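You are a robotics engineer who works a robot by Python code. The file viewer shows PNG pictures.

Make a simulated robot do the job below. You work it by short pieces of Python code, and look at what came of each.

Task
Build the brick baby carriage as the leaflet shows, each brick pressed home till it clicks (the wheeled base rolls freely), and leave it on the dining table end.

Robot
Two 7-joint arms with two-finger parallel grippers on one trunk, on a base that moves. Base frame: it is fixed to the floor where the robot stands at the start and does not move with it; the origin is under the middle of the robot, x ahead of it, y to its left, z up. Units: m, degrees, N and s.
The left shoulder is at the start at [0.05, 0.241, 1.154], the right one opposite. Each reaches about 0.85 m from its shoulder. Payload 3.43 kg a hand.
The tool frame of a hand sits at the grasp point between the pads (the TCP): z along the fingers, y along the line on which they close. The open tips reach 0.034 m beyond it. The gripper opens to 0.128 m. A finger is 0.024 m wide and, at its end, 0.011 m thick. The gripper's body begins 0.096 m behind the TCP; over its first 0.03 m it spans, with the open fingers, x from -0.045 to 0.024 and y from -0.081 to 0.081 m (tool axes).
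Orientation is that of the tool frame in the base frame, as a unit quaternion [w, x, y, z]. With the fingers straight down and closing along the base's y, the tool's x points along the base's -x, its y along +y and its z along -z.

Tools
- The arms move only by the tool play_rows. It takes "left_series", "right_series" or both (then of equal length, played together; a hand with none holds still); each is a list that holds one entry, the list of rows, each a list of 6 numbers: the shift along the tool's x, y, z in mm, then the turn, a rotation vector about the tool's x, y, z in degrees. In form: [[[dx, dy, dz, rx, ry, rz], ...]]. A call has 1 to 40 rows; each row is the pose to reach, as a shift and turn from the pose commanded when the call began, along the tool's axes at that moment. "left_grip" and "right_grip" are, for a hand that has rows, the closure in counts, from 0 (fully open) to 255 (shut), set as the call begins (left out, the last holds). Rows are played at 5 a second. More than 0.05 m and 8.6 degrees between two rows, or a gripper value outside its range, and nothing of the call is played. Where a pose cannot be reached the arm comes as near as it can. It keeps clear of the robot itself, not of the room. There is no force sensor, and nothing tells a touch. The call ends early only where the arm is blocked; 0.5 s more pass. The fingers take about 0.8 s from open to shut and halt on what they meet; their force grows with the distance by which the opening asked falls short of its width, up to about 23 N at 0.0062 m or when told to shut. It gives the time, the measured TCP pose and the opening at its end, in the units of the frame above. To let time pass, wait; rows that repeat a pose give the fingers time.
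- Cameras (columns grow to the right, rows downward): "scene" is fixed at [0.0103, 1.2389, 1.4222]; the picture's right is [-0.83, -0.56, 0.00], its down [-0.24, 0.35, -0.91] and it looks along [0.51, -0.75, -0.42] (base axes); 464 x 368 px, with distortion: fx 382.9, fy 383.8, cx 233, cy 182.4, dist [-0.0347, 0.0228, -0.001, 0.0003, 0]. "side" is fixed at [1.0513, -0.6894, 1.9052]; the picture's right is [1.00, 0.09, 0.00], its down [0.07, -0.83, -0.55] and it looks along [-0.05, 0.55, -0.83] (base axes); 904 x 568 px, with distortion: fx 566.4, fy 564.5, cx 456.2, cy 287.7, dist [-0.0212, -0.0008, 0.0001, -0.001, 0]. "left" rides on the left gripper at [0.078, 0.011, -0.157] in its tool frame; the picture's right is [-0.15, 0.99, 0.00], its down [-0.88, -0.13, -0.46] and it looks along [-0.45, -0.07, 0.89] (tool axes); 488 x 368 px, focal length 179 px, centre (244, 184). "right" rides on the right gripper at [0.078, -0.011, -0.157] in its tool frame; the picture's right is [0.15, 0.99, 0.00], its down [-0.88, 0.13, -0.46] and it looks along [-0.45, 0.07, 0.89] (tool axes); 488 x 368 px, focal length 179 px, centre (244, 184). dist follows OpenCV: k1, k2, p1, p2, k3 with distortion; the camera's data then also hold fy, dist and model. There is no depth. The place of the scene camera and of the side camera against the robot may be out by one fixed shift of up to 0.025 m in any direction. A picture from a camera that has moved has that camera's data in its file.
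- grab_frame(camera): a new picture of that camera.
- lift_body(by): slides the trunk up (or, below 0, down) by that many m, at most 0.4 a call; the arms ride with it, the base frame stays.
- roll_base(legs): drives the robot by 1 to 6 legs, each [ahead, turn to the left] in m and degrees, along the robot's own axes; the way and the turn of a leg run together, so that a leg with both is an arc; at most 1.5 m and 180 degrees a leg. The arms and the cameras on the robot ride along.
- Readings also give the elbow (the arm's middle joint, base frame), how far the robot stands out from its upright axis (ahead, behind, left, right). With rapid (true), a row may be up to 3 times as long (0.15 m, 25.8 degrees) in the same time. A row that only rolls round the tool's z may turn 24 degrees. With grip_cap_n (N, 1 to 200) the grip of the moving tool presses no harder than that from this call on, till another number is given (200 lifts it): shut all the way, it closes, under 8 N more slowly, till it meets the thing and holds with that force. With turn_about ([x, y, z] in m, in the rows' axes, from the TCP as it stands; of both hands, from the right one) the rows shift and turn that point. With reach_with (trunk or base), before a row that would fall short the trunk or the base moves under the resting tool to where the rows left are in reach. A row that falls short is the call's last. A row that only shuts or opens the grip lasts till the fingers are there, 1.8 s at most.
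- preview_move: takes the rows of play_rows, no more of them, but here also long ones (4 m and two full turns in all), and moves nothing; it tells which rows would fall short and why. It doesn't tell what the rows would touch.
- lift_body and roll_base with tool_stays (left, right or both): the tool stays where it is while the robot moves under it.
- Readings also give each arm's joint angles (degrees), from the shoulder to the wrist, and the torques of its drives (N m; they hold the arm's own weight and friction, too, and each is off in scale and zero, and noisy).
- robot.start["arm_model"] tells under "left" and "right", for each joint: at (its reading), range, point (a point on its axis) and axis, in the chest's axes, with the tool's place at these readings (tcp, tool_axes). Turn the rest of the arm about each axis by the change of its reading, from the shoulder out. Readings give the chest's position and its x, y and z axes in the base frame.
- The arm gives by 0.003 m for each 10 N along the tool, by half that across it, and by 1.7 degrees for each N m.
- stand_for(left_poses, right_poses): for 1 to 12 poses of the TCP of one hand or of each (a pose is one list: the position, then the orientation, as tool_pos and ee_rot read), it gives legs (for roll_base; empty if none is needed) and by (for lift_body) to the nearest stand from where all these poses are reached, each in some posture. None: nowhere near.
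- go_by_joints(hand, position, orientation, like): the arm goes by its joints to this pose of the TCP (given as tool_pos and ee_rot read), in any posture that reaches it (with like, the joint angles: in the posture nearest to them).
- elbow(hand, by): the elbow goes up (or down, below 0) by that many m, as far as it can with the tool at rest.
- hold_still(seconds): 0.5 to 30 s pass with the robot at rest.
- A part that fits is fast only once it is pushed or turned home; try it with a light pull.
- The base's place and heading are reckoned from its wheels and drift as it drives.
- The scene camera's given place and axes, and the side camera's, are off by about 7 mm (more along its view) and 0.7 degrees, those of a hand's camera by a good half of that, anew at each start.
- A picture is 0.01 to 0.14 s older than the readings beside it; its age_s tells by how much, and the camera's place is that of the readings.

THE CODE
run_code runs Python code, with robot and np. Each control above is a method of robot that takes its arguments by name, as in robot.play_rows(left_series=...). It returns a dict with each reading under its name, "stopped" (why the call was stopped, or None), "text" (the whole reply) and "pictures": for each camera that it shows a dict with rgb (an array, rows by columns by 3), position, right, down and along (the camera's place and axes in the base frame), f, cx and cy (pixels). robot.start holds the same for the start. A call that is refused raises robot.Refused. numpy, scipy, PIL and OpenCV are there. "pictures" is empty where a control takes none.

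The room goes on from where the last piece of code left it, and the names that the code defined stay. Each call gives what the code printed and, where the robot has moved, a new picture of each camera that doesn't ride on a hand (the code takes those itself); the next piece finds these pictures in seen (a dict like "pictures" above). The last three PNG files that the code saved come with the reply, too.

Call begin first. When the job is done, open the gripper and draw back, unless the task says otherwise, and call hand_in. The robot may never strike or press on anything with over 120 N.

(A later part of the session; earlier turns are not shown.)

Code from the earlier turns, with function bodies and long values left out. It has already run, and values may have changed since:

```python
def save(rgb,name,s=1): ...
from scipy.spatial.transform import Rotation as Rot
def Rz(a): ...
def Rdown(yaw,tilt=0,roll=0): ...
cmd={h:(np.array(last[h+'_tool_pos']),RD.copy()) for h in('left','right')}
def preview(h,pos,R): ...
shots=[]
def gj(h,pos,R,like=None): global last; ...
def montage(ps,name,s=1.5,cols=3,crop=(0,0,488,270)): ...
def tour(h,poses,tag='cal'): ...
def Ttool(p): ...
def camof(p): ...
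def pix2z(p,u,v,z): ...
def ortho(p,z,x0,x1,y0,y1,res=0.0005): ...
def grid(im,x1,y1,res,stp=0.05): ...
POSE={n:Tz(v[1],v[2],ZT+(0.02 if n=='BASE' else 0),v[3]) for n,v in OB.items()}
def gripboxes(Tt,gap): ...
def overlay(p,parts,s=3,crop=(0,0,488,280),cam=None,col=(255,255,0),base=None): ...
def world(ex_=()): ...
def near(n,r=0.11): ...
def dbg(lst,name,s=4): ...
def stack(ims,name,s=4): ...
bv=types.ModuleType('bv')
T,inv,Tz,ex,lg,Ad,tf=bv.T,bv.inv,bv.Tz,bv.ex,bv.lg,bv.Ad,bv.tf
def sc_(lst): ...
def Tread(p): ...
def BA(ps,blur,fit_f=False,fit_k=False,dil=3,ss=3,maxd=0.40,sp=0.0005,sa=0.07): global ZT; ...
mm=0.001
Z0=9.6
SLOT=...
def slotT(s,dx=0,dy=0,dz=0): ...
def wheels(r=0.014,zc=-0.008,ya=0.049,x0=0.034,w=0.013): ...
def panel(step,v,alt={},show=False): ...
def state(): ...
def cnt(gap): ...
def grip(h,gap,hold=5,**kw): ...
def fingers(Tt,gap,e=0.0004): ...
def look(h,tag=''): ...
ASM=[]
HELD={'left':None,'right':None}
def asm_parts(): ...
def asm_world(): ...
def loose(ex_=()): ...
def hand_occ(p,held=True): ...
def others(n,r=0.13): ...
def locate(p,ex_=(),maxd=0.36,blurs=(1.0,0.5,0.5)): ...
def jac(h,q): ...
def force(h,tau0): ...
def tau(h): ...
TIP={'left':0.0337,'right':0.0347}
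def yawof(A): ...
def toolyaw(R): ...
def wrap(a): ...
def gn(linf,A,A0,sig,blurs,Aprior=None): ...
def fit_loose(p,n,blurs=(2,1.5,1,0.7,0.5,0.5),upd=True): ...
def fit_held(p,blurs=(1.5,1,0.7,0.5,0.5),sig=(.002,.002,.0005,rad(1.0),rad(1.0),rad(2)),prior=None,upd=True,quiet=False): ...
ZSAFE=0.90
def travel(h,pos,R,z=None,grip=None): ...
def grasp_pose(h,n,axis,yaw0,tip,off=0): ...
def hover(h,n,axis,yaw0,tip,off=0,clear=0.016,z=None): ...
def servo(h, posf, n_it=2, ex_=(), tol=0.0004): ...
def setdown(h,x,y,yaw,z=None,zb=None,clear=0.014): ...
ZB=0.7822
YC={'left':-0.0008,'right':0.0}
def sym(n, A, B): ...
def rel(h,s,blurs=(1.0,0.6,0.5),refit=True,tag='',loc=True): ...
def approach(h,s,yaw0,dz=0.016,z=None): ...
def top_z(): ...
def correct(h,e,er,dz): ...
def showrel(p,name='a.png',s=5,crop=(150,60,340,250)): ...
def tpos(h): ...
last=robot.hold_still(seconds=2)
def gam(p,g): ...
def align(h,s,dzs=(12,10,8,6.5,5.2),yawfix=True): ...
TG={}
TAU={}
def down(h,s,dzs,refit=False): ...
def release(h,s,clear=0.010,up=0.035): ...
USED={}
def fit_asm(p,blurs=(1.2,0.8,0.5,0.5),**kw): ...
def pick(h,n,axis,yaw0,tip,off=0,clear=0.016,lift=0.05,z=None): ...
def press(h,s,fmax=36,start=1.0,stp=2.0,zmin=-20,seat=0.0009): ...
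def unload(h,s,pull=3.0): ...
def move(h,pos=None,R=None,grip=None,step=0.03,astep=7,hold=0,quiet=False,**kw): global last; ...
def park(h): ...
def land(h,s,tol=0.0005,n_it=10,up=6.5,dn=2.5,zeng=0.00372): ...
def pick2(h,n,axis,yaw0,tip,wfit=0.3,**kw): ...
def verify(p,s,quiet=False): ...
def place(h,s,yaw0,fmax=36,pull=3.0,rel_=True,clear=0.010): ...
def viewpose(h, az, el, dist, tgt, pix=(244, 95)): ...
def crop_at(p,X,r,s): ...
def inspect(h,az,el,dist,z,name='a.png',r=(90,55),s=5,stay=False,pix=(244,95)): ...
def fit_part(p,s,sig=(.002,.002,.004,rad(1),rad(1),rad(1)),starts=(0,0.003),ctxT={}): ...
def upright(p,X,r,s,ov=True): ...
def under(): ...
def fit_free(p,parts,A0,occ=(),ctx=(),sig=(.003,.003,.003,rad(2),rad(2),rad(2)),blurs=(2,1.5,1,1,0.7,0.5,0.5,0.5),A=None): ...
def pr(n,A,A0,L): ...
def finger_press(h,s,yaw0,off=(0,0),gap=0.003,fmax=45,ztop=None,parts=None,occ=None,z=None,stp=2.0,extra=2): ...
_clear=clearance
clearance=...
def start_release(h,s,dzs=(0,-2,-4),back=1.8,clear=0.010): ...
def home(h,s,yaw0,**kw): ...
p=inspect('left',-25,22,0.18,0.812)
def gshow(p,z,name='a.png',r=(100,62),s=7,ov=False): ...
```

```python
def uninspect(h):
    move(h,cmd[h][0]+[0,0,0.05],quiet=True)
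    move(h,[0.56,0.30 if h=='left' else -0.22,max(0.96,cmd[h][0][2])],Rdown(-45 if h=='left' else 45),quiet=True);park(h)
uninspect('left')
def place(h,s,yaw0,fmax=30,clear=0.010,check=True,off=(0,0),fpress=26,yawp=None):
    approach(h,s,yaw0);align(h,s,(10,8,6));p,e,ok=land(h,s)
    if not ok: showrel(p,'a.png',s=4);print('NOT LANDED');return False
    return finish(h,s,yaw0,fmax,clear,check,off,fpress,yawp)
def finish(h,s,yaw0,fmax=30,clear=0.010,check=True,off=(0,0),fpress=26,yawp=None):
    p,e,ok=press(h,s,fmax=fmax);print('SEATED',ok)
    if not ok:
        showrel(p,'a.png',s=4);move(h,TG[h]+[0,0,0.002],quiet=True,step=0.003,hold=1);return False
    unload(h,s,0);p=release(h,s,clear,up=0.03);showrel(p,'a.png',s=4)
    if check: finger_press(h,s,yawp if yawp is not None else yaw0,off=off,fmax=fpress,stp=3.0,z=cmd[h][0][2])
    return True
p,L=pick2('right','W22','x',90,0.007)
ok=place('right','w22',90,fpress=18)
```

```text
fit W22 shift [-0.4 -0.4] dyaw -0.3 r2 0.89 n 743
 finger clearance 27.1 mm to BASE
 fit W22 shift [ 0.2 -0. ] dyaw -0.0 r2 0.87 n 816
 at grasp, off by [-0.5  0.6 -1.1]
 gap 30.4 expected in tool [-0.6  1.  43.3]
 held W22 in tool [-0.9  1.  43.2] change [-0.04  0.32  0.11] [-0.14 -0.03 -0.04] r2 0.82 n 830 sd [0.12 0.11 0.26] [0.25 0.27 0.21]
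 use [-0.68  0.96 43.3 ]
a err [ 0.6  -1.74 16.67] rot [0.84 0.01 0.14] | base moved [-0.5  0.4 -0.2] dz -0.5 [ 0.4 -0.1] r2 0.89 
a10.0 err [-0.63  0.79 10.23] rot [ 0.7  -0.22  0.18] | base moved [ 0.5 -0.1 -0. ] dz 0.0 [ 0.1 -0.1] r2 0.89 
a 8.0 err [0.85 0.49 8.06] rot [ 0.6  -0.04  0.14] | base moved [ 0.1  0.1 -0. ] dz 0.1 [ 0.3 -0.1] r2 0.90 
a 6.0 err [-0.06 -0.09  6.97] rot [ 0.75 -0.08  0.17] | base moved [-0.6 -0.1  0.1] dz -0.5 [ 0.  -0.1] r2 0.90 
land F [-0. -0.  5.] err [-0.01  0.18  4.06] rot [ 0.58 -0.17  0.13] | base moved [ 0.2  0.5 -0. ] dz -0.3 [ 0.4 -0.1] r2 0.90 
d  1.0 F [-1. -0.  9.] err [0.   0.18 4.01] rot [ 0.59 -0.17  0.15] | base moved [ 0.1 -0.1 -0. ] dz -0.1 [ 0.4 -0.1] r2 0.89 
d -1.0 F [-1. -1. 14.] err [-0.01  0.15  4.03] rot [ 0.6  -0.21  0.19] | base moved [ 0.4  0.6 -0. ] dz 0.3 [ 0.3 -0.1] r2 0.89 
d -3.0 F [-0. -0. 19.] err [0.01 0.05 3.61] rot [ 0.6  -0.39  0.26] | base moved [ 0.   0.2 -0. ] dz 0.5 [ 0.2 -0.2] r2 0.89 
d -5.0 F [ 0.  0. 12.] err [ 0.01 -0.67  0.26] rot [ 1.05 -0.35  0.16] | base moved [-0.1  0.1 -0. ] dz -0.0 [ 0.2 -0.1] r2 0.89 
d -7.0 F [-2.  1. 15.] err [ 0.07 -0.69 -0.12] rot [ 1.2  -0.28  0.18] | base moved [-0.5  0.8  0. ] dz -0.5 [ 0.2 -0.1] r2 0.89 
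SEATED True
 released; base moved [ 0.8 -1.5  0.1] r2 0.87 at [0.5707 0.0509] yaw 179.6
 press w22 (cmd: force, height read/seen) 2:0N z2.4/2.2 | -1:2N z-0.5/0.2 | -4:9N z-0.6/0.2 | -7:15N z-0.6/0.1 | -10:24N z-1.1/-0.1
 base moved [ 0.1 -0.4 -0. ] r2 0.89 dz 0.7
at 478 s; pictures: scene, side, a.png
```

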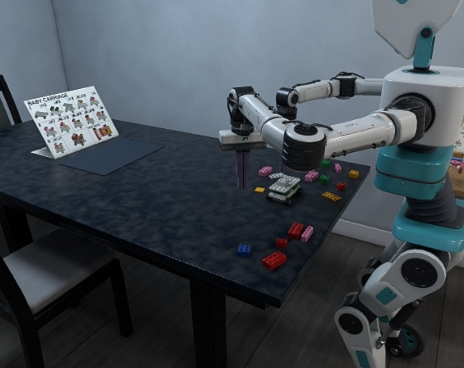

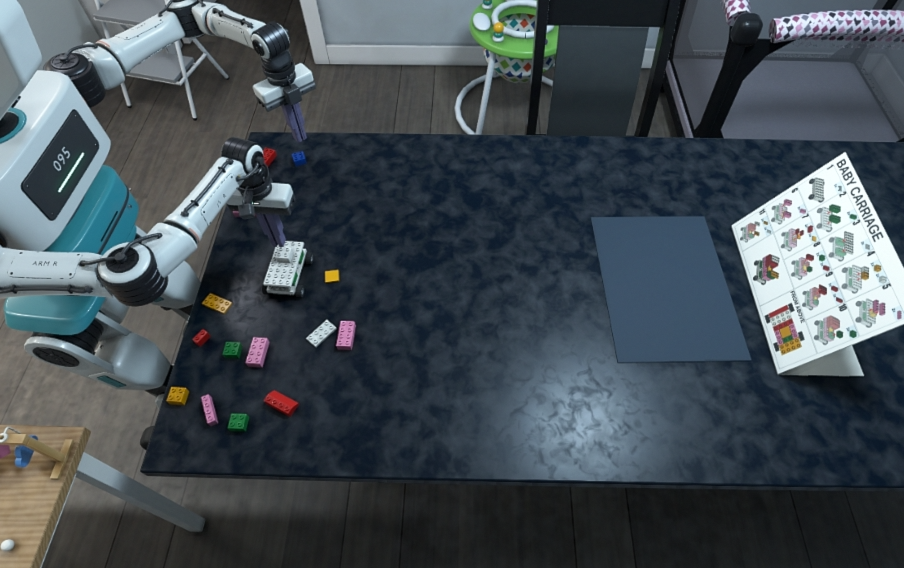

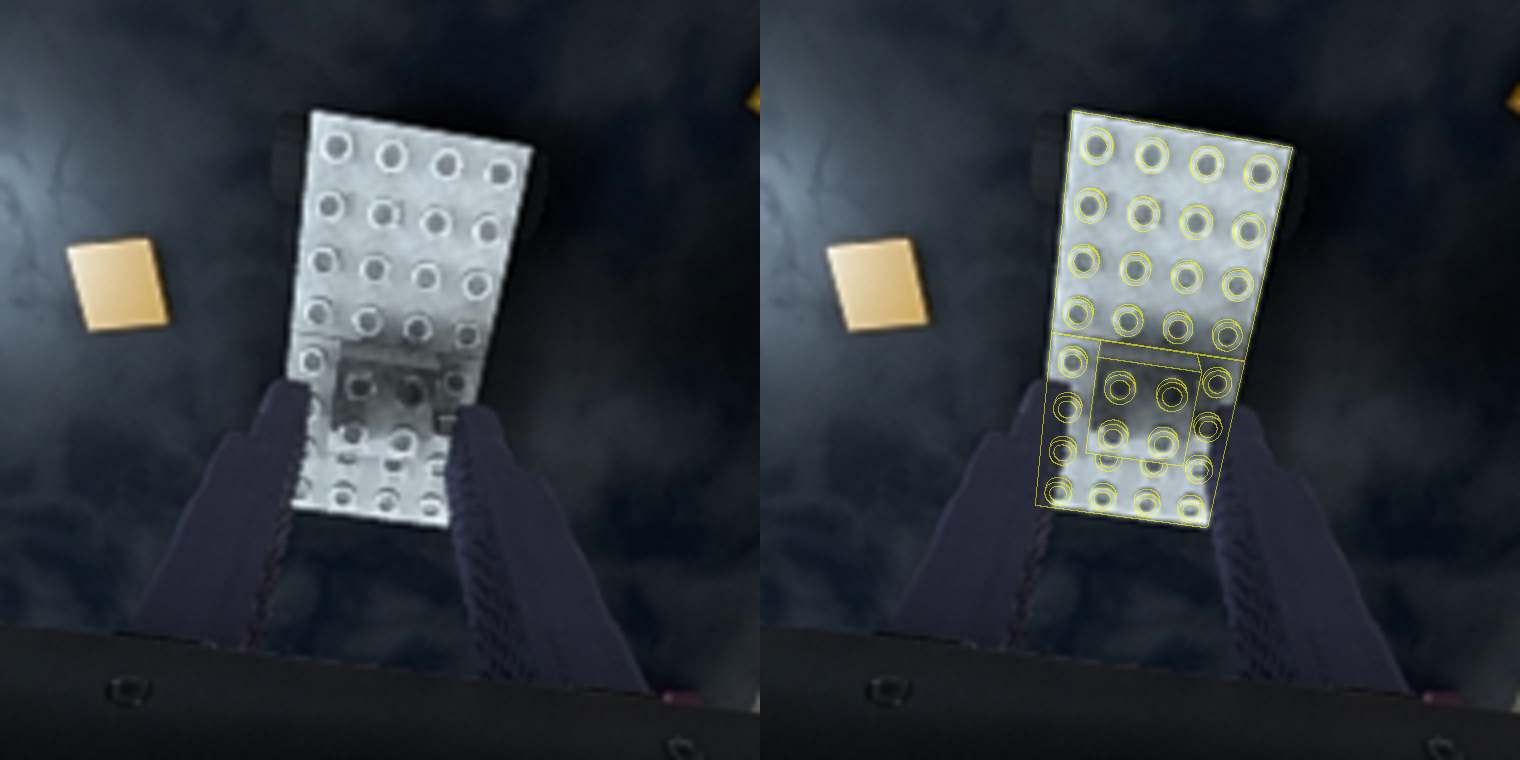

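```python
def approach(h,s,yaw0,dz=0.016,z=None,away=(0,0)):
    n,G_=HELD[h]
    A=T(Rdown(yaw0))@G_;B=sym(n,A,POSE['BASE']@slotT(s))
    Tt=B@inv(G_);R=Rdown(toolyaw(Tt[:3,:3]));pos=B[:3,3]-R@G_[:3,3]
    assert abs(wrap(toolyaw(R)-yaw0))<30
    o=POSE['BASE'][:3,:3]@np.r_[away,0]*mm
    hi=max(0.03,top_z()-B[2,3]+0.008)
    travel(h,pos+o+[0,0,hi+0.004],R,z=z or max(ZSAFE,top_z()+0.07))
    move(h,pos+o+[0,0,hi],hold=2,quiet=True,step=0.004)
    return o,hi
def align(h,s,o,hi,dzs=(14,10,8,6)):
    p,e,er=rel(h,s,(2,1.5,1,0.6,0.5),refit=False,tag='a')
    tgt=cmd[h][0]-e
    if np.abs(er).max()>0.25:
        R=Rot.from_rotvec(-er*[0.8,0.8,1],degrees=True).as_matrix()@cmd[h][1];d=(cmd[h][1]-R)@HELD[h][1][:3,3];move(h,cmd[h][0]+d,R,quiet=True,hold=1);tgt=tgt+d
    B=[tgt]
    for i,dz in enumerate((hi*1000-3,)+tuple(dzs)):
        w=np.arange(1,len(B)+1.);tgt=np.average(B,0,w)
        f=1 if dz>=10 else(0.4 if dz>=8 else 0)
        move(h,tgt+o*f+[0,0,dz*mm],quiet=True,hold=2,step=0.004)
        p,e,er=rel(h,s,refit=False,tag='a%4.1f'%dz);B.append(cmd[h][0]-e)
        if e[2]*1000-dz>2.5: raise RuntimeError('caught on something')
    w=np.arange(1,len(B)+1.);TG[h]=np.average(B,0,w);TAU[h]=tau(h)
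    return p,e,er
def place(h,s,yaw0,away=(0,0),fmax=30,clear=0.010,check=True,off=(0,0),fpress=26,yawp=None):
    o,hi=approach(h,s,yaw0,away=away);align(h,s,o,hi);p,e,ok=land(h,s)
    if not ok: showrel(p,'a.png',s=4);print('NOT LANDED');return False
    return finish(h,s,yaw0,fmax,clear,check,off,fpress,yawp)
p,L=pick2('right','Y22','y',0,0.007,wfit=0.5)
ok=place('right','y22',90,away=(0,2),fpress=18)
```

```text
fit Y22 shift [-0.  0.] dyaw 0.1 r2 0.92 n 736
 finger clearance 47.7 mm to P14b
 fit Y22 shift [-0.  -0.1] dyaw -0.2 r2 0.90 n 824
 at grasp, off by [0.  1.  0.3]
 gap 30.5 expected in tool [-0.1  1.  41.4]
 held Y22 in tool [-0.3  1.1 41.7] change [ 0.19  0.15 -0.32] [-0.22  0.21  0.18] r2 0.80 n 848 sd [0.11 0.11 0.25] [0.27 0.24 0.19]
 use [-0.18  0.97 41.58]
a err [ 0.96 -2.69 30.89] rot [ 0.38 -0.11 -0.03] | base moved [-0.1  0.4  0.1] dz -0.2 [ 0. -0.] r2 0.87 
a28.0 err [ 0.29 -2.09 29.84] rot [-0.36 -0.1  -0.03] | base moved [-0.1 -0.   0. ] dz -0.3 [ 0.  -0.1] r2 0.87 
a14.0 err [ 1.65 -2.17 14.04] rot [-0.43 -0.09 -0.02] | base moved [-0.   0.1 -0. ] dz -0.7 [-0.  -0.1] r2 0.84 
a10.0 err [-0.63 -2.33 10.57] rot [-0.55 -0.11 -0.08] | base moved [0.1 0.2 0.1] dz -0.9 [-0.  -0.1] r2 0.83 
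a 8.0 err [-0.43 -0.75  8.41] rot [-0.51 -0.13 -0.03] | base moved [-0.1 -0.1 -0.1] dz -0.6 [-0.  -0.1] r2 0.84 
a 6.0 err [-0.32 -0.8   6.9 ] rot [-0.5  -0.11 -0.02] | base moved [ 0. -0. -0.] dz -0.6 [-0.  -0.1] r2 0.83 
land F [ 0. -1.  5.] err [ 0.02 -0.57  4.67] rot [-0.48 -0.15  0.12] | base moved [-0.1  0.3 -0.1] dz -0.7 [-0.  -0.1] r2 0.84 
land F [-0. -1. 12.] err [-0.12 -4.96  5.81] rot [-0.64 -0.42  0.02] | base moved [-0.4  6.1  0.1] dz -1.1 [-0.1 -0.1] r2 0.82 
land F [ 1. -0.  9.] err [ 0.79 -3.46  5.72] rot [-0.54 -0.27  0.14] | base moved [ 0.3  1.3 -0.1] dz -0.8 [-0.  -0.1] r2 0.84 
land F [-0. -0.  8.] err [-0.12 -2.58  5.57] rot [-0.33 -0.29  0.19] | base moved [ 0.   2.2 -0. ] dz -0.6 [-0.  -0.1] r2 0.84 
land F [0. 0. 9.] err [-0.14 -2.62  5.63] rot [-0.32 -0.37  0.16] | base moved [-0.1  2.2  0. ] dz -0.7 [-0.  -0.1] r2 0.84 
land F [1. 1. 7.] err [ 0.6  -2.67  5.55] rot [-0.34 -0.24  0.17] | base moved [ 0.3  0.8 -0.1] dz -0.7 [-0.  -0.1] r2 0.84 
land F [1. 0. 8.] err [-0.83 -2.72  5.68] rot [-0.48 -0.57  0.09] | base moved [-0.8  1.8  0.1] dz -1.2 [-0.  -0.1] r2 0.82 
land F [-1.  0. 11.] err [ 1.04 -1.86  5.72] rot [-0.49 -0.27  0.12] | base moved [ 0.6  0.9 -0. ] dz -0.9 [-0.  -0.1] r2 0.84 
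land F [1. 1. 6.] err [-0.46 -1.89  5.53] rot [-0.28 -0.31  0.09] | base moved [0.1 1.9 0. ] dz -0.8 [-0.  -0.1] r2 0.84 
land F [-1.  0.  9.] err [-0.39 -2.26  5.64] rot [-0.36 -0.22  0.31] | base moved [-0.1  1.2 -0.1] dz -1.0 [-0.  -0.1] r2 0.83 
NOT LANDED
at 520 s; pictures: scene, side, a.png
```

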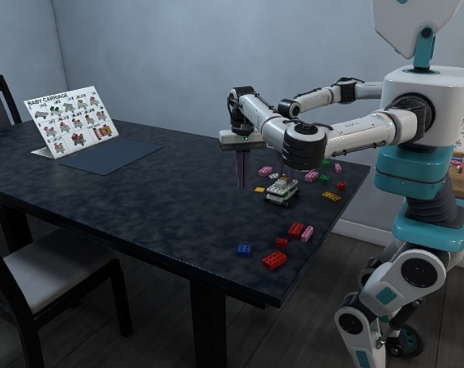

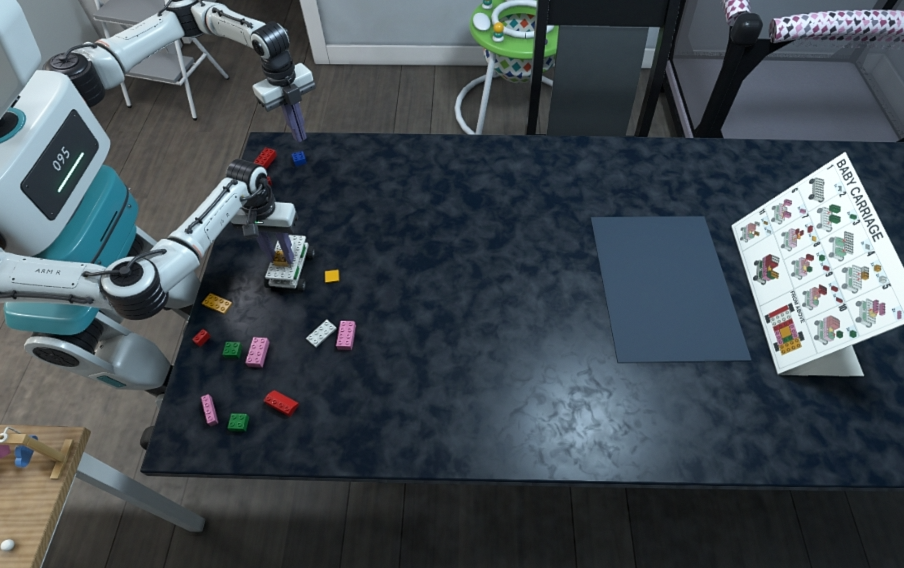

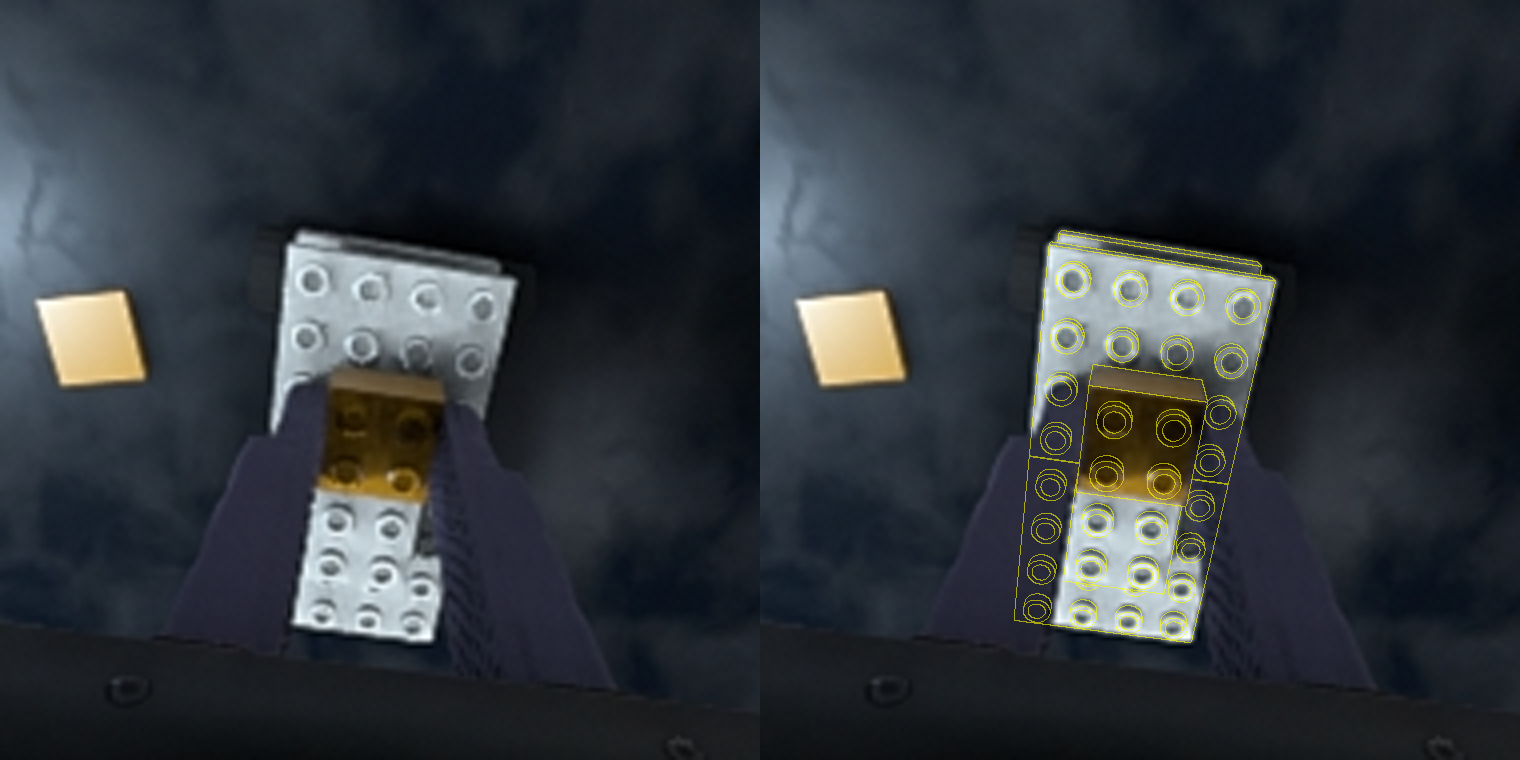

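```python
def raycorr(p,e,z0):
    h=p['cam'];X=(p['T']@HELD[h][1])[:3,3];d=X-camof(p)[0][:3,3];return e-d/d[2]*(e[2]-z0)
EB={'left':np.zeros(3),'right':np.zeros(3)}
def land(h,s,tol=0.00055,n_it=8,up=8.0,dn=2.3,first=True,o=np.zeros(3)):
    # EB: bias of the measured error, learnt from the contact height
    if first: EB[h]=np.zeros(3)
    for it in range(n_it):
        if it or not first:
            c=cmd[h][0].copy();c[2]=TG[h][2]+up*mm;move(h,c,quiet=True,hold=1,step=0.002)
            B=[]
            for dz,f in((up,0.4),(6.3,0.15)):
                p,e,er=rel(h,s,refit=False,tag=' up');B.append(cmd[h][0]-(e-EB[h]))
                if it==0 or np.abs(p['La']['moved'][:2]).max()>0.6 or len(B)>1: TG[h]=np.r_[(np.mean(B,0)[:2]+TG[h][:2]*(it>0 and len(B)>1))/(1+(it>0 and len(B)>1)),np.mean(B,0)[2]]
                move(h,TG[h]+o*f+[0,0,dz*mm],quiet=True,hold=2,step=0.001)
        TAU[h]=tau(h)
        move(h,TG[h]+[0,0,dn*mm],quiet=True,hold=2,step=0.0015);F=force(h,TAU[h])
        p,e,er=rel(h,s,refit=False,tag='land F %s'%F.round(0))
        if F[2]<2.0:
            move(h,TG[h]+[0,0,(dn-1.3)*mm],quiet=True,hold=2,step=0.0015);F=force(h,TAU[h]);p,e,er=rel(h,s,refit=False,tag='land F %s'%F.round(0))
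        ec=raycorr(p,e,0.0038);EB[h]=e-ec;d=np.linalg.norm(ec[:2]);print('    corrected',(ec[:2]*1000).round(2))
        if d<tol: TG[h]=TG[h]+[0,0,0];return p,e,True
        TG[h]=TG[h]-np.r_[ec[:2],0]*0.5
    return p,e,False
def press(h,s,fmax=36,start=1.0,stp=2.0,zmin=-20):
    dz=start;z0=None
    while dz>=zmin:
        r=move(h,TG[h]+[0,0,dz*mm],quiet=True,hold=2,step=0.002)
        F=force(h,TAU[h]);p,e,er=rel(h,s,refit=False,tag='d%5.1f F %s'%(dz,F.round(0)))
        if z0 is None: z0=e[2];e0=e.copy()
        if e[2]<z0-0.0026:
            r=move(h,TG[h]+[0,0,(dz-2)*mm],quiet=True,hold=2,step=0.002)
            p,e,er=rel(h,s,refit=False,tag='d%5.1f F %s'%(dz-2,force(h,TAU[h]).round(0)));return p,e,True
        if r['stopped'] or F[2]>fmax or np.linalg.norm((e-e0)[:2])>0.0015: break
        dz-=stp
    return p,e,False
def place(h,s,yaw0,away=(0,0),fmax=30,clear=0.010,check=True,off=(0,0),fpress=26,yawp=None):
    o,hi=approach(h,s,yaw0,away=away);align(h,s,o,hi);p,e,ok=land(h,s,o=o)
    if not ok: showrel(p,'a.png',s=4);print('NOT LANDED');return False
    return finish(h,s,yaw0,fmax,clear,check,off,fpress,yawp)
p=shots[-1];e=np.array([-0.39,-2.26,5.64])*mm;EB['right']=e-raycorr(p,e,0.00405);print(EB['right']*1000)
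p,e,ok=land('right','y22',first=False,o=np.array([0,-0.002,0]));showrel(p,s=4)
```

```text
[ 0.08408843 -0.59547681  1.59      ]
 up err [-0.21 -2.2   6.98] rot [-0.56 -0.12  0.19] | base moved [ 0.1 -0.6  0. ] dz -0.7 [-0.1 -0.1] r2 0.84 
 up err [-0.13 -1.21  9.56] rot [-0.37  0.02  0.26] | base moved [-0.3 -0.1 -0. ] dz -0.9 [-0.  -0.1] r2 0.84 
land F [ 0. -0.  0.] err [ 0.04 -0.57  4.83] rot [-0.49 -0.13  0.16] | base moved [ 0.1 -0.7  0. ] dz -0.7 [-0.  -0.1] r2 0.85 
land F [ 0. -0.  3.] err [ 0.02 -0.57  4.8 ] rot [-0.53 -0.16  0.15] | base moved [-0.   0.1  0. ] dz -0.7 [-0. -0.] r2 0.85 
    corrected [-0.03 -0.2 ]
at 525 s; pictures: scene, side, a.png
```

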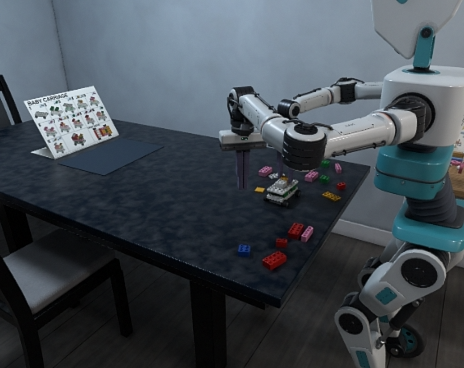

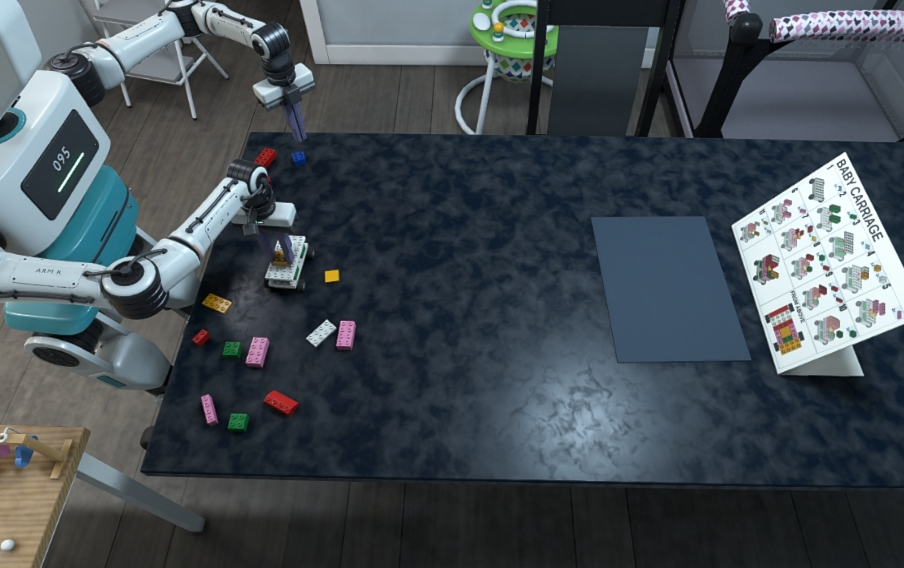

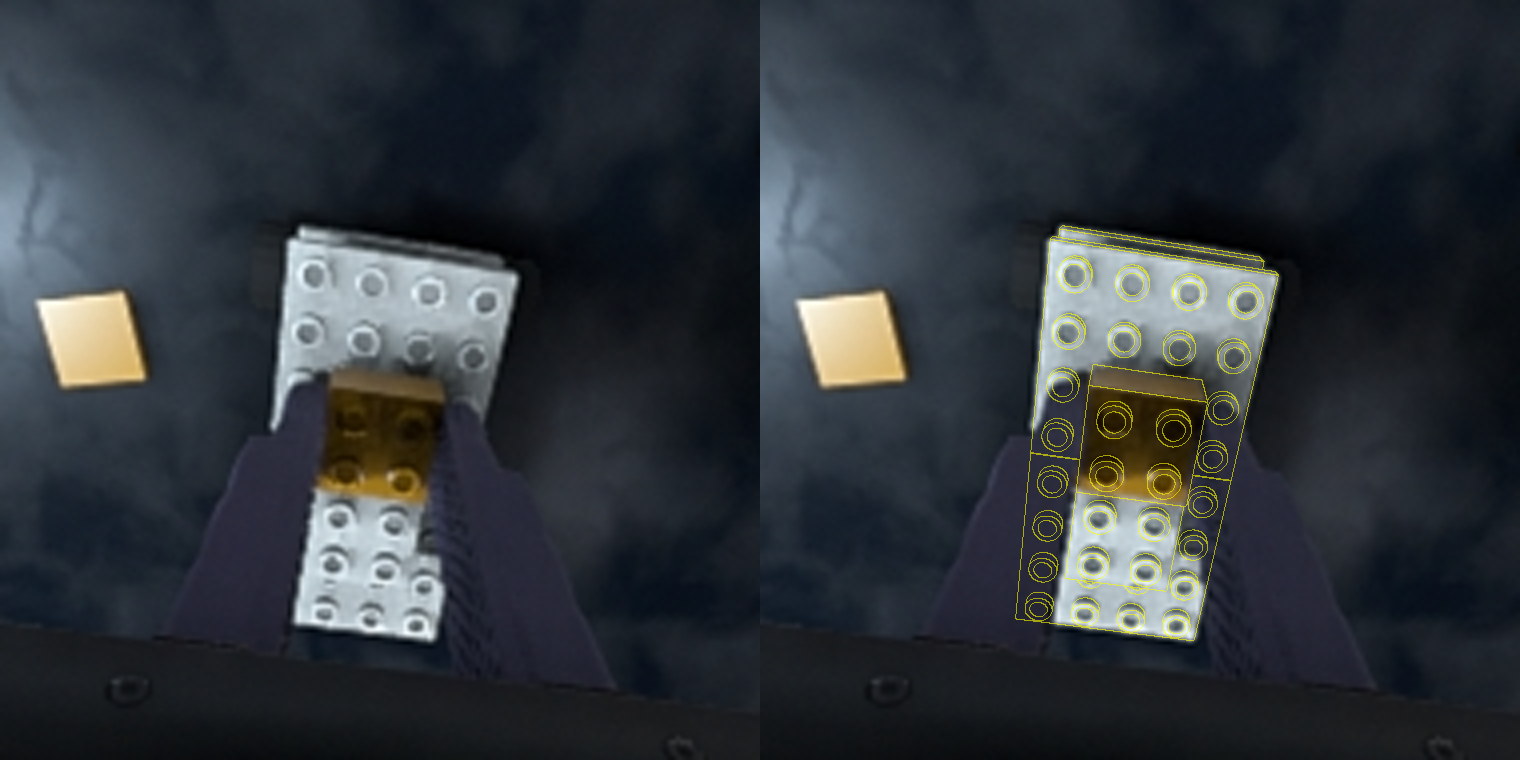

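```python
ok=finish('right','y22',90,fpress=18)
```

```text
d  1.0 F [0. 0. 3.] err [ 0.02 -0.58  4.79] rot [-0.52 -0.17  0.17] | base moved [ 0. -0. -0.] dz -0.7 [-0. -0.] r2 0.85 
d -1.0 F [0. 0. 8.] err [ 0.02 -0.6   4.48] rot [-0.44 -0.3   0.15] | base moved [0.  1.5 0.1] dz -0.6 [-0.  -0.1] r2 0.85 
d -3.0 F [-1. -1. 13.] err [ 0.05 -0.59  4.18] rot [-0.37 -0.21  0.16] | base moved [ 0.   0.1 -0. ] dz -0.6 [-0.  -0.1] r2 0.85 
d -5.0 F [-1. -1. 12.] err [ 0.05 -0.67  1.6 ] rot [-0.44 -0.23  0.11] | base moved [-0.1  0.6  0.1] dz -1.0 [-0.  -0.1] r2 0.85 
d -7.0 F [ 1. -1. 13.] err [ 0.02 -0.67  1.57] rot [-0.43 -0.25  0.14] | base moved [-0.  -0.4 -0. ] dz -1.0 [-0.1 -0.1] r2 0.85 
SEATED True
 released; base moved [ 0.4 -0.6  0.1] r2 0.80 at [0.5706 0.0699] yaw 179.5
 press y22 (cmd: force, height read/seen) 2:0N z2.7/3.5 | -1:2N z-0.2/0.2 | -4:8N z-0.7/0.1 | -7:16N z-0.7/0.3 | -10:21N z-0.7/0.3
 base moved [-0.1  0.8 -0.1] r2 0.86 dz 0.6
at 545 s; pictures: scene, side, a.png
```

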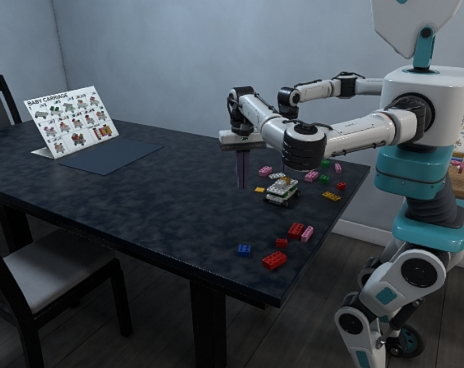

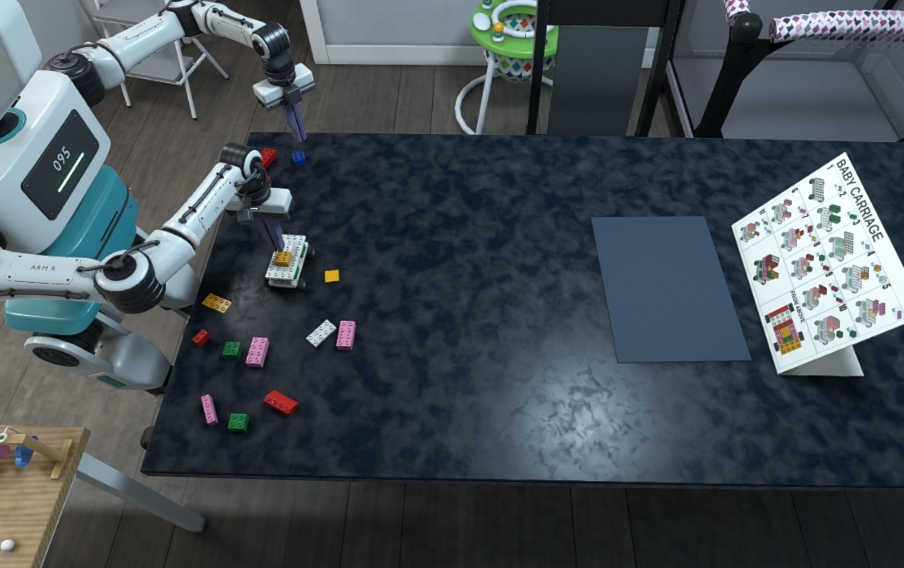

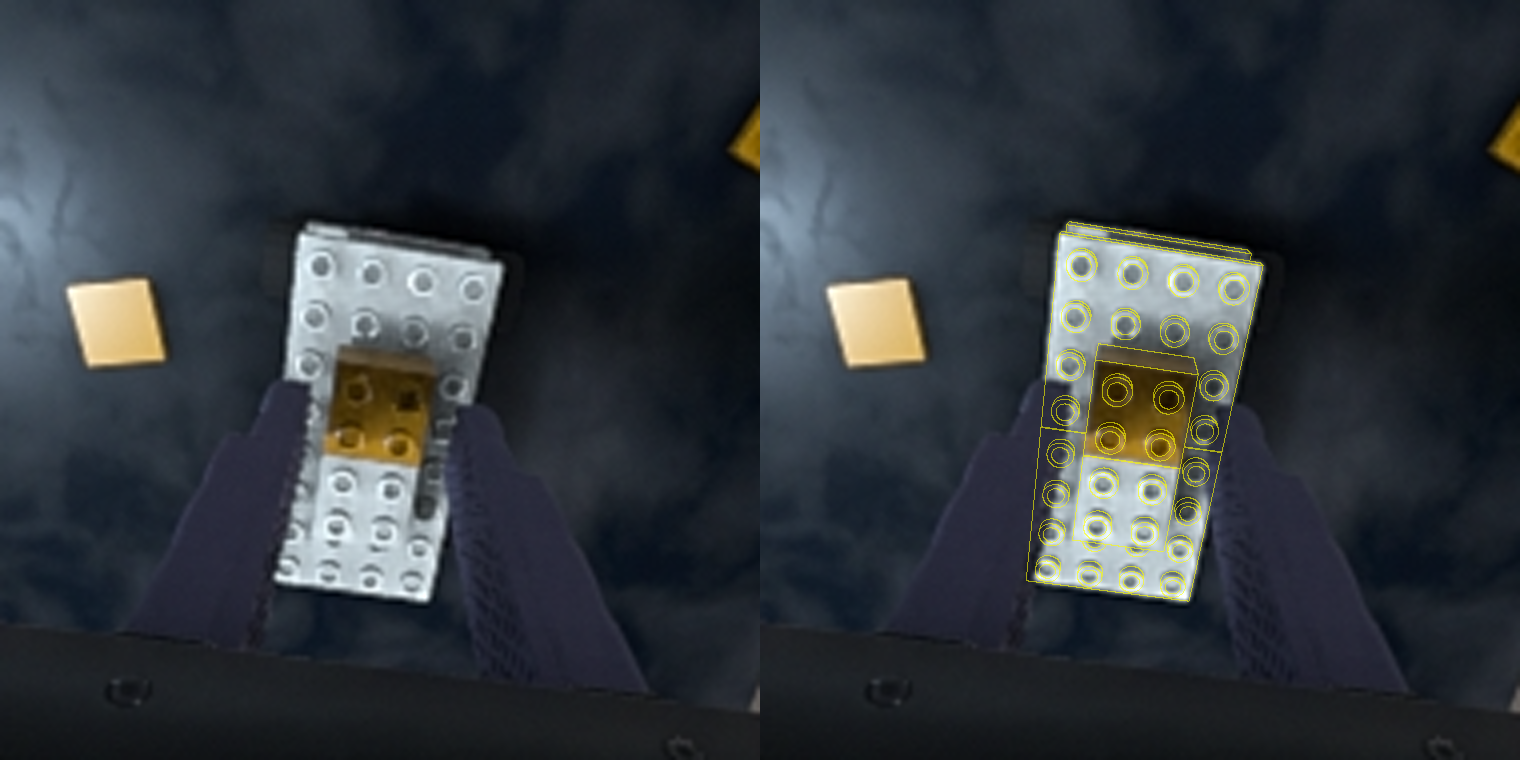

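```python
print(preview('right',[0.60,0.07,0.93],Rdown(0)),preview('right',[0.60,0.07,0.86],Rdown(0)))
p,L=pick2('right','P14b','y',30,0.007,off=-0.0052,wfit=0.5)
stack([L['dbg']],'b.png',5)
o,hi=approach('right','p14a',0,away=(-2,0));align('right','p14a',o,hi);p,e,ok=land('right','p14a',o=o);showrel(p,s=4)
```

```text
every row is in reach every row is in reach
 fit P14b shift [ 0.1 -0.1] dyaw -0.2 r2 0.92 n 870
 finger clearance 11.2 mm to G22b
 fit P14b shift [-0.3  0.2] dyaw -0.0 r2 0.91 n 980
 at grasp, off by [-0.4  0.   0.1]
 gap 62.6 expected in tool [ 5.2  1.  41.4]
 held P14b in tool [ 5.6  1.1 41.7] change [-0.38  0.12 -0.33] [-0.22  0.41 -0.04] r2 0.85 n 1101 sd [0.09 0.09 0.23] [0.24 0.18 0.11]
 use [ 5.36  0.97 41.52]
a err [ 2.26 -1.64 32.  ] rot [-0.16  0.57 -0.04] | base moved [ 0.8  0.2 -0.1] dz -0.6 [0. 0.] r2 0.71 
a28.0 err [ 1.96  0.6  27.95] rot [ 0.11 -0.17 -0.15] | base moved [ 0.2 -0.1  0.2] dz -1.1 [ 0. -0.] r2 0.73 
a14.0 err [ 2.1   0.06 14.21] rot [ 0.51 -0.89 -0.15] | base moved [-1.5 -0.5  0.1] dz -0.2 [-0.   0.2] r2 0.75 
a10.0 err [ 2.09 -1.37 10.64] rot [ 0.32 -0.76 -0.23] | base moved [ 0.4  0.3 -0.1] dz -0.1 [ 0.1 -0.3] r2 0.77 
a 8.0 err [ 0.38 -0.48  8.06] rot [ 0.3  -0.59 -0.18] | base moved [-0.1 -0.1  0.1] dz -0.1 [-0.  0.] r2 0.78 
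a 6.0 err [-0.25  0.36  5.9 ] rot [ 0.3  -0.63 -0.19] | base moved [ 0. -0.  0.] dz -0.2 [ 0.1 -0.1] r2 0.78 
land F [ 0. -1.  6.] err [-0.29 -0.13  3.8 ] rot [ 0.4  -0.63 -0.18] | base moved [-0.1 -0.5 -0. ] dz -0.1 [0.1 0. ] r2 0.79 
    corrected [-0.29 -0.13]
at 568 s; pictures: scene, side, b.png, a.png
```

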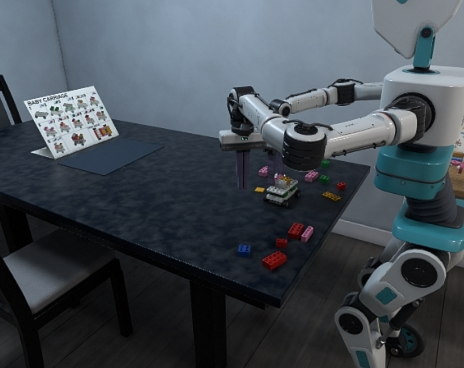

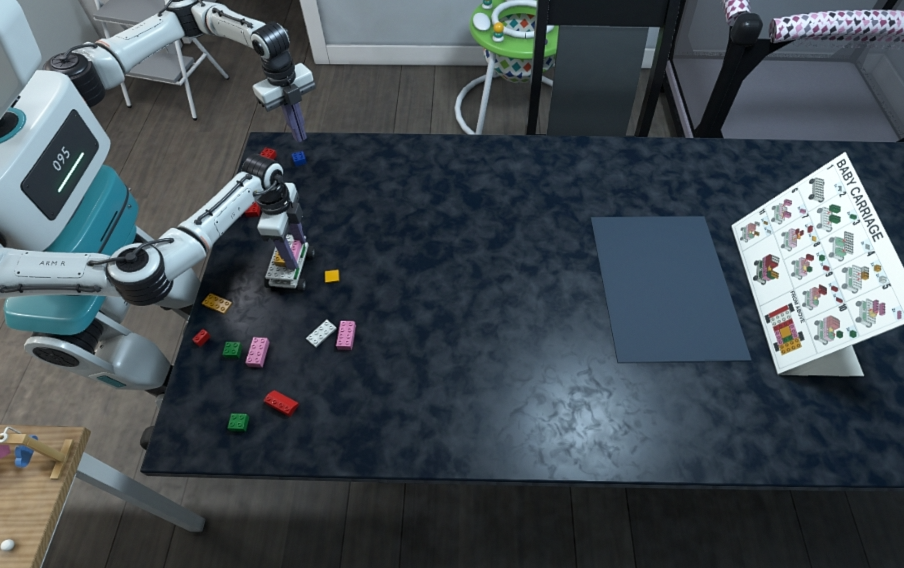

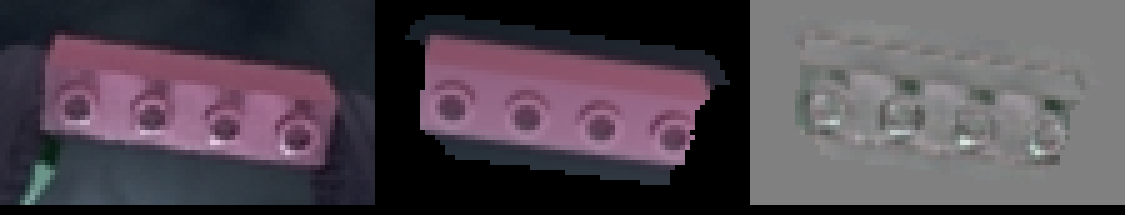

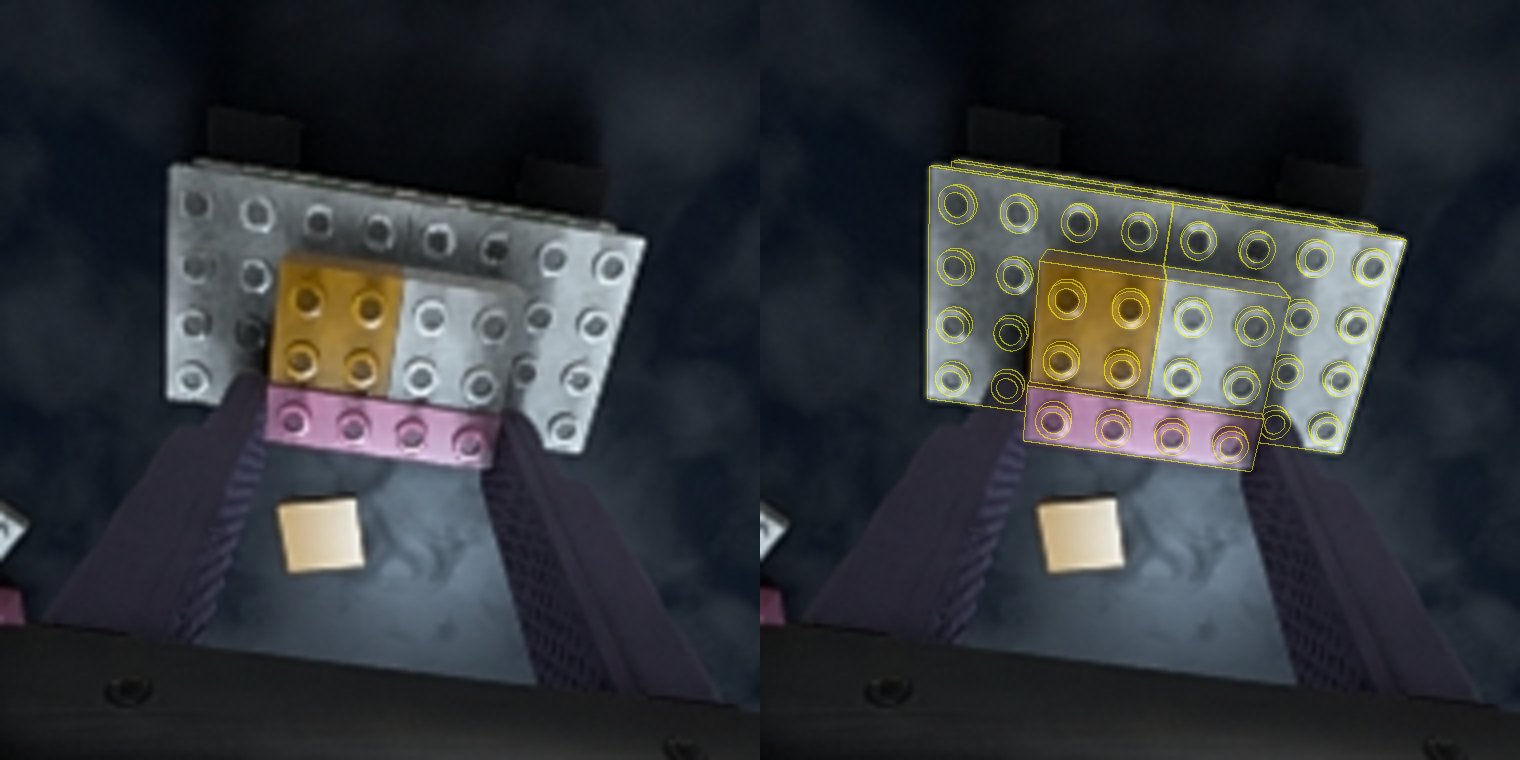

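```python
ok=finish('right','p14a',0,fpress=18,off=(-2,0))
```

```text
d  1.0 F [ 1. -1.  8.] err [-0.28 -0.13  3.65] rot [ 0.38 -0.69 -0.19] | base moved [ 0.3  1.2 -0. ] dz -0.1 [0.1 0. ] r2 0.80 
d -1.0 F [ 1. -2. 13.] err [-0.3  -0.15  3.38] rot [ 0.4  -0.82 -0.2 ] | base moved [-0.1  0.1  0. ] dz -0.2 [0. 0.] r2 0.80 
d -3.0 F [ 0. -1. 14.] err [-0.32 -0.16  2.18] rot [ 0.37 -0.79 -0.18] | base moved [-0.2  0.5  0. ] dz -0.3 [-0.  0.] r2 0.79 
d -5.0 F [ 1. -2. 15.] err [-0.29 -0.12  1.  ] rot [ 0.35 -0.69 -0.17] | base moved [-0.   0.3  0. ] dz -0.2 [0. 0.] r2 0.79 
d -7.0 F [-1. -2. 20.] err [-0.27 -0.12  0.9 ] rot [ 0.22 -0.58 -0.16] | base moved [-0.1  0.5 -0. ] dz -0.4 [ 0. -0.] r2 0.80 
SEATED True
 released; base moved [ 1.  -1.  -0.1] r2 0.79 at [0.571  0.0713] yaw 179.5
 press p14a (cmd: force, height read/seen) 2:0N z1.4/2.3 | -1:3N z-0.4/0.9 | -4:11N z-0.3/0.7 | -7:17N z-0.3/0.7 | -10:25N z-0.1/0.6
 base moved [0.1 0.6 0.2] r2 0.83 dz 0.6
at 588 s; pictures: scene, side, a.png
```

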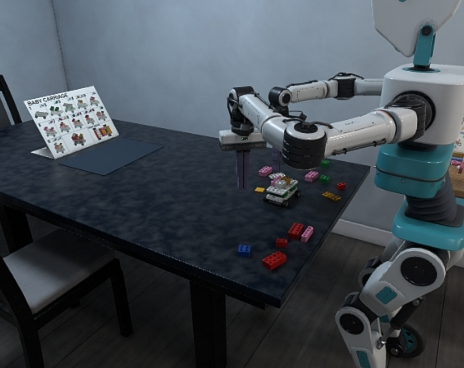

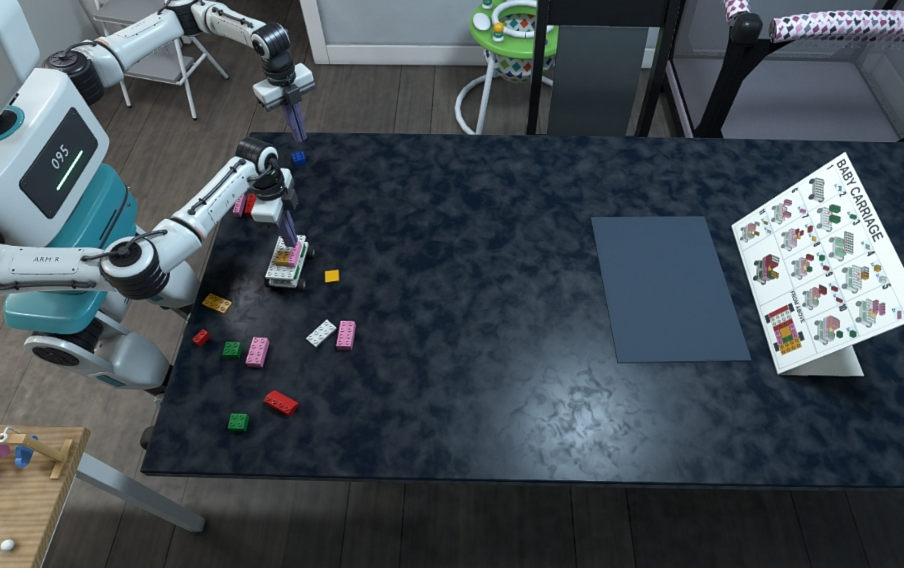

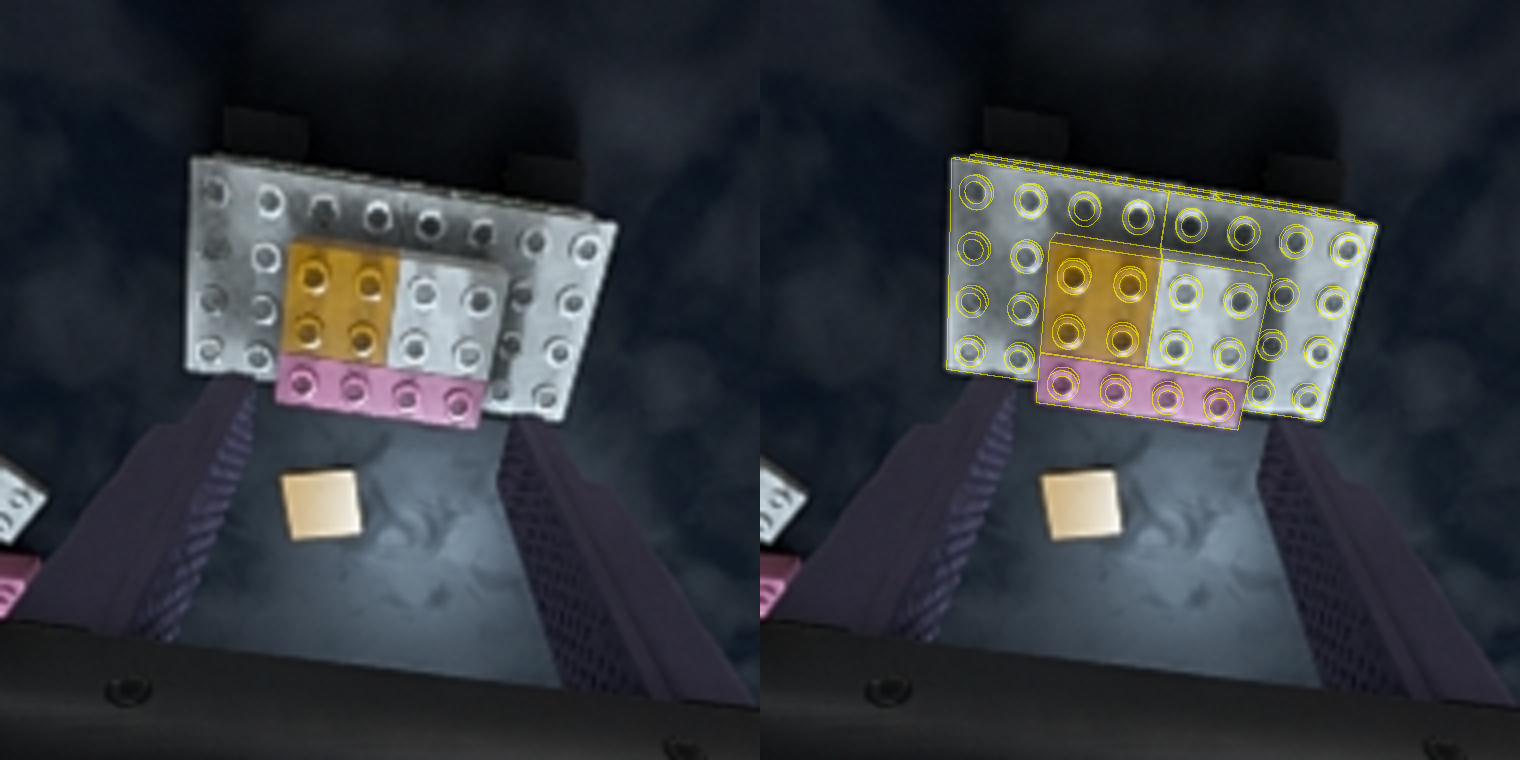

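```python
p=finger_press('right','y22',0,off=(4,-8),fmax=10,stp=3.0,z=cmd['right'][0][2])
p=finger_press('right','p14a',0,off=(-2,-12),fmax=24,stp=3.0,z=cmd['right'][0][2])
p=finger_press('right','p14a',0,off=(-2,12),fmax=24,stp=3.0,z=cmd['right'][0][2])
```

```text
press y22 (cmd: force, height read/seen) 2:-0N z-0.4/1.0 | -1:4N z0.4/0.9 | -4:12N z0.4/0.9
 base moved [-0.4  0.2  0.1] r2 0.83 dz 0.1
 press p14a (cmd: force, height read/seen) 2:-0N z1.9/1.9 | -1:1N z-1.1/-0.1 | -4:9N z-0.1/0.4 | -7:17N z-0.1/0.5 | -10:22N z0.1/0.2 | -13:29N z-0.4/-0.3
 base moved [-0.2 -1.5 -0.1] r2 0.82 dz -1.7
 press p14a (cmd: force, height read/seen) 2:1N z0.0/0.5 | -1:6N z0.0/0.2 | -4:11N z0.2/0.2 | -7:20N z0.1/-0.1 | -10:27N z-0.6/0.7
 base moved [-0.2  0.2  0.1] r2 0.83 dz -0.0
at 620 s; pictures: scene, side
```

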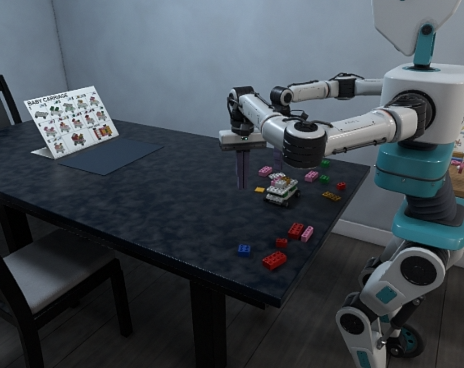

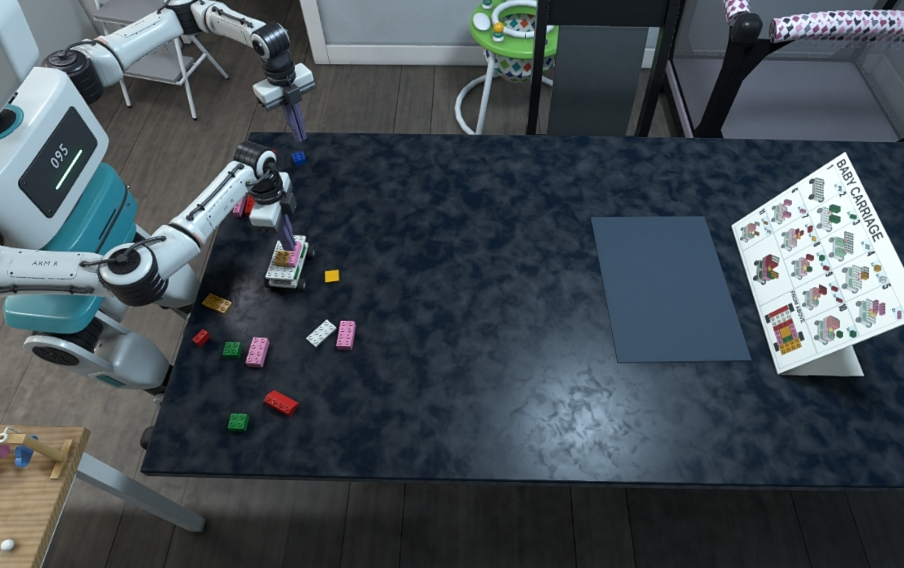

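```python
def align(h,s,o,hi,dzs=(14,10,8,6)):
    p,e,er=rel(h,s,(2,1.5,1,0.6,0.5),refit=False,tag='a')
    tgt=cmd[h][0]-e;B=[tgt]
    for i,dz in enumerate((hi*1000-3,)+tuple(dzs)):
        if i==1 and abs(er[2])>0.2:
            R=Rz(-er[2])@cmd[h][1];move(h,cmd[h][0],R,quiet=True,hold=1)
        w=np.arange(1,len(B)+1.);tgt=np.average(B,0,w)
        f=1 if dz>=10 else(0.5 if dz>=8 else 0.15)
        move(h,tgt+o*f+[0,0,dz*mm],quiet=True,hold=2,step=0.004 if dz>=10 else 0.001)
        p,e,er=rel(h,s,refit=False,tag='a%4.1f'%dz);B.append(cmd[h][0]-e)
        if e[2]*1000-dz>2.8: raise RuntimeError('caught on something')
    w=np.arange(1,len(B)+1.);TG[h]=np.average(B,0,w);TAU[h]=tau(h)
    return p,e,er
park('right')
p=inspect('left',-35,20,0.19,0.822);gshow(p,0.815)
```

```text
at 628 s; pictures: scene, side, a.png
```

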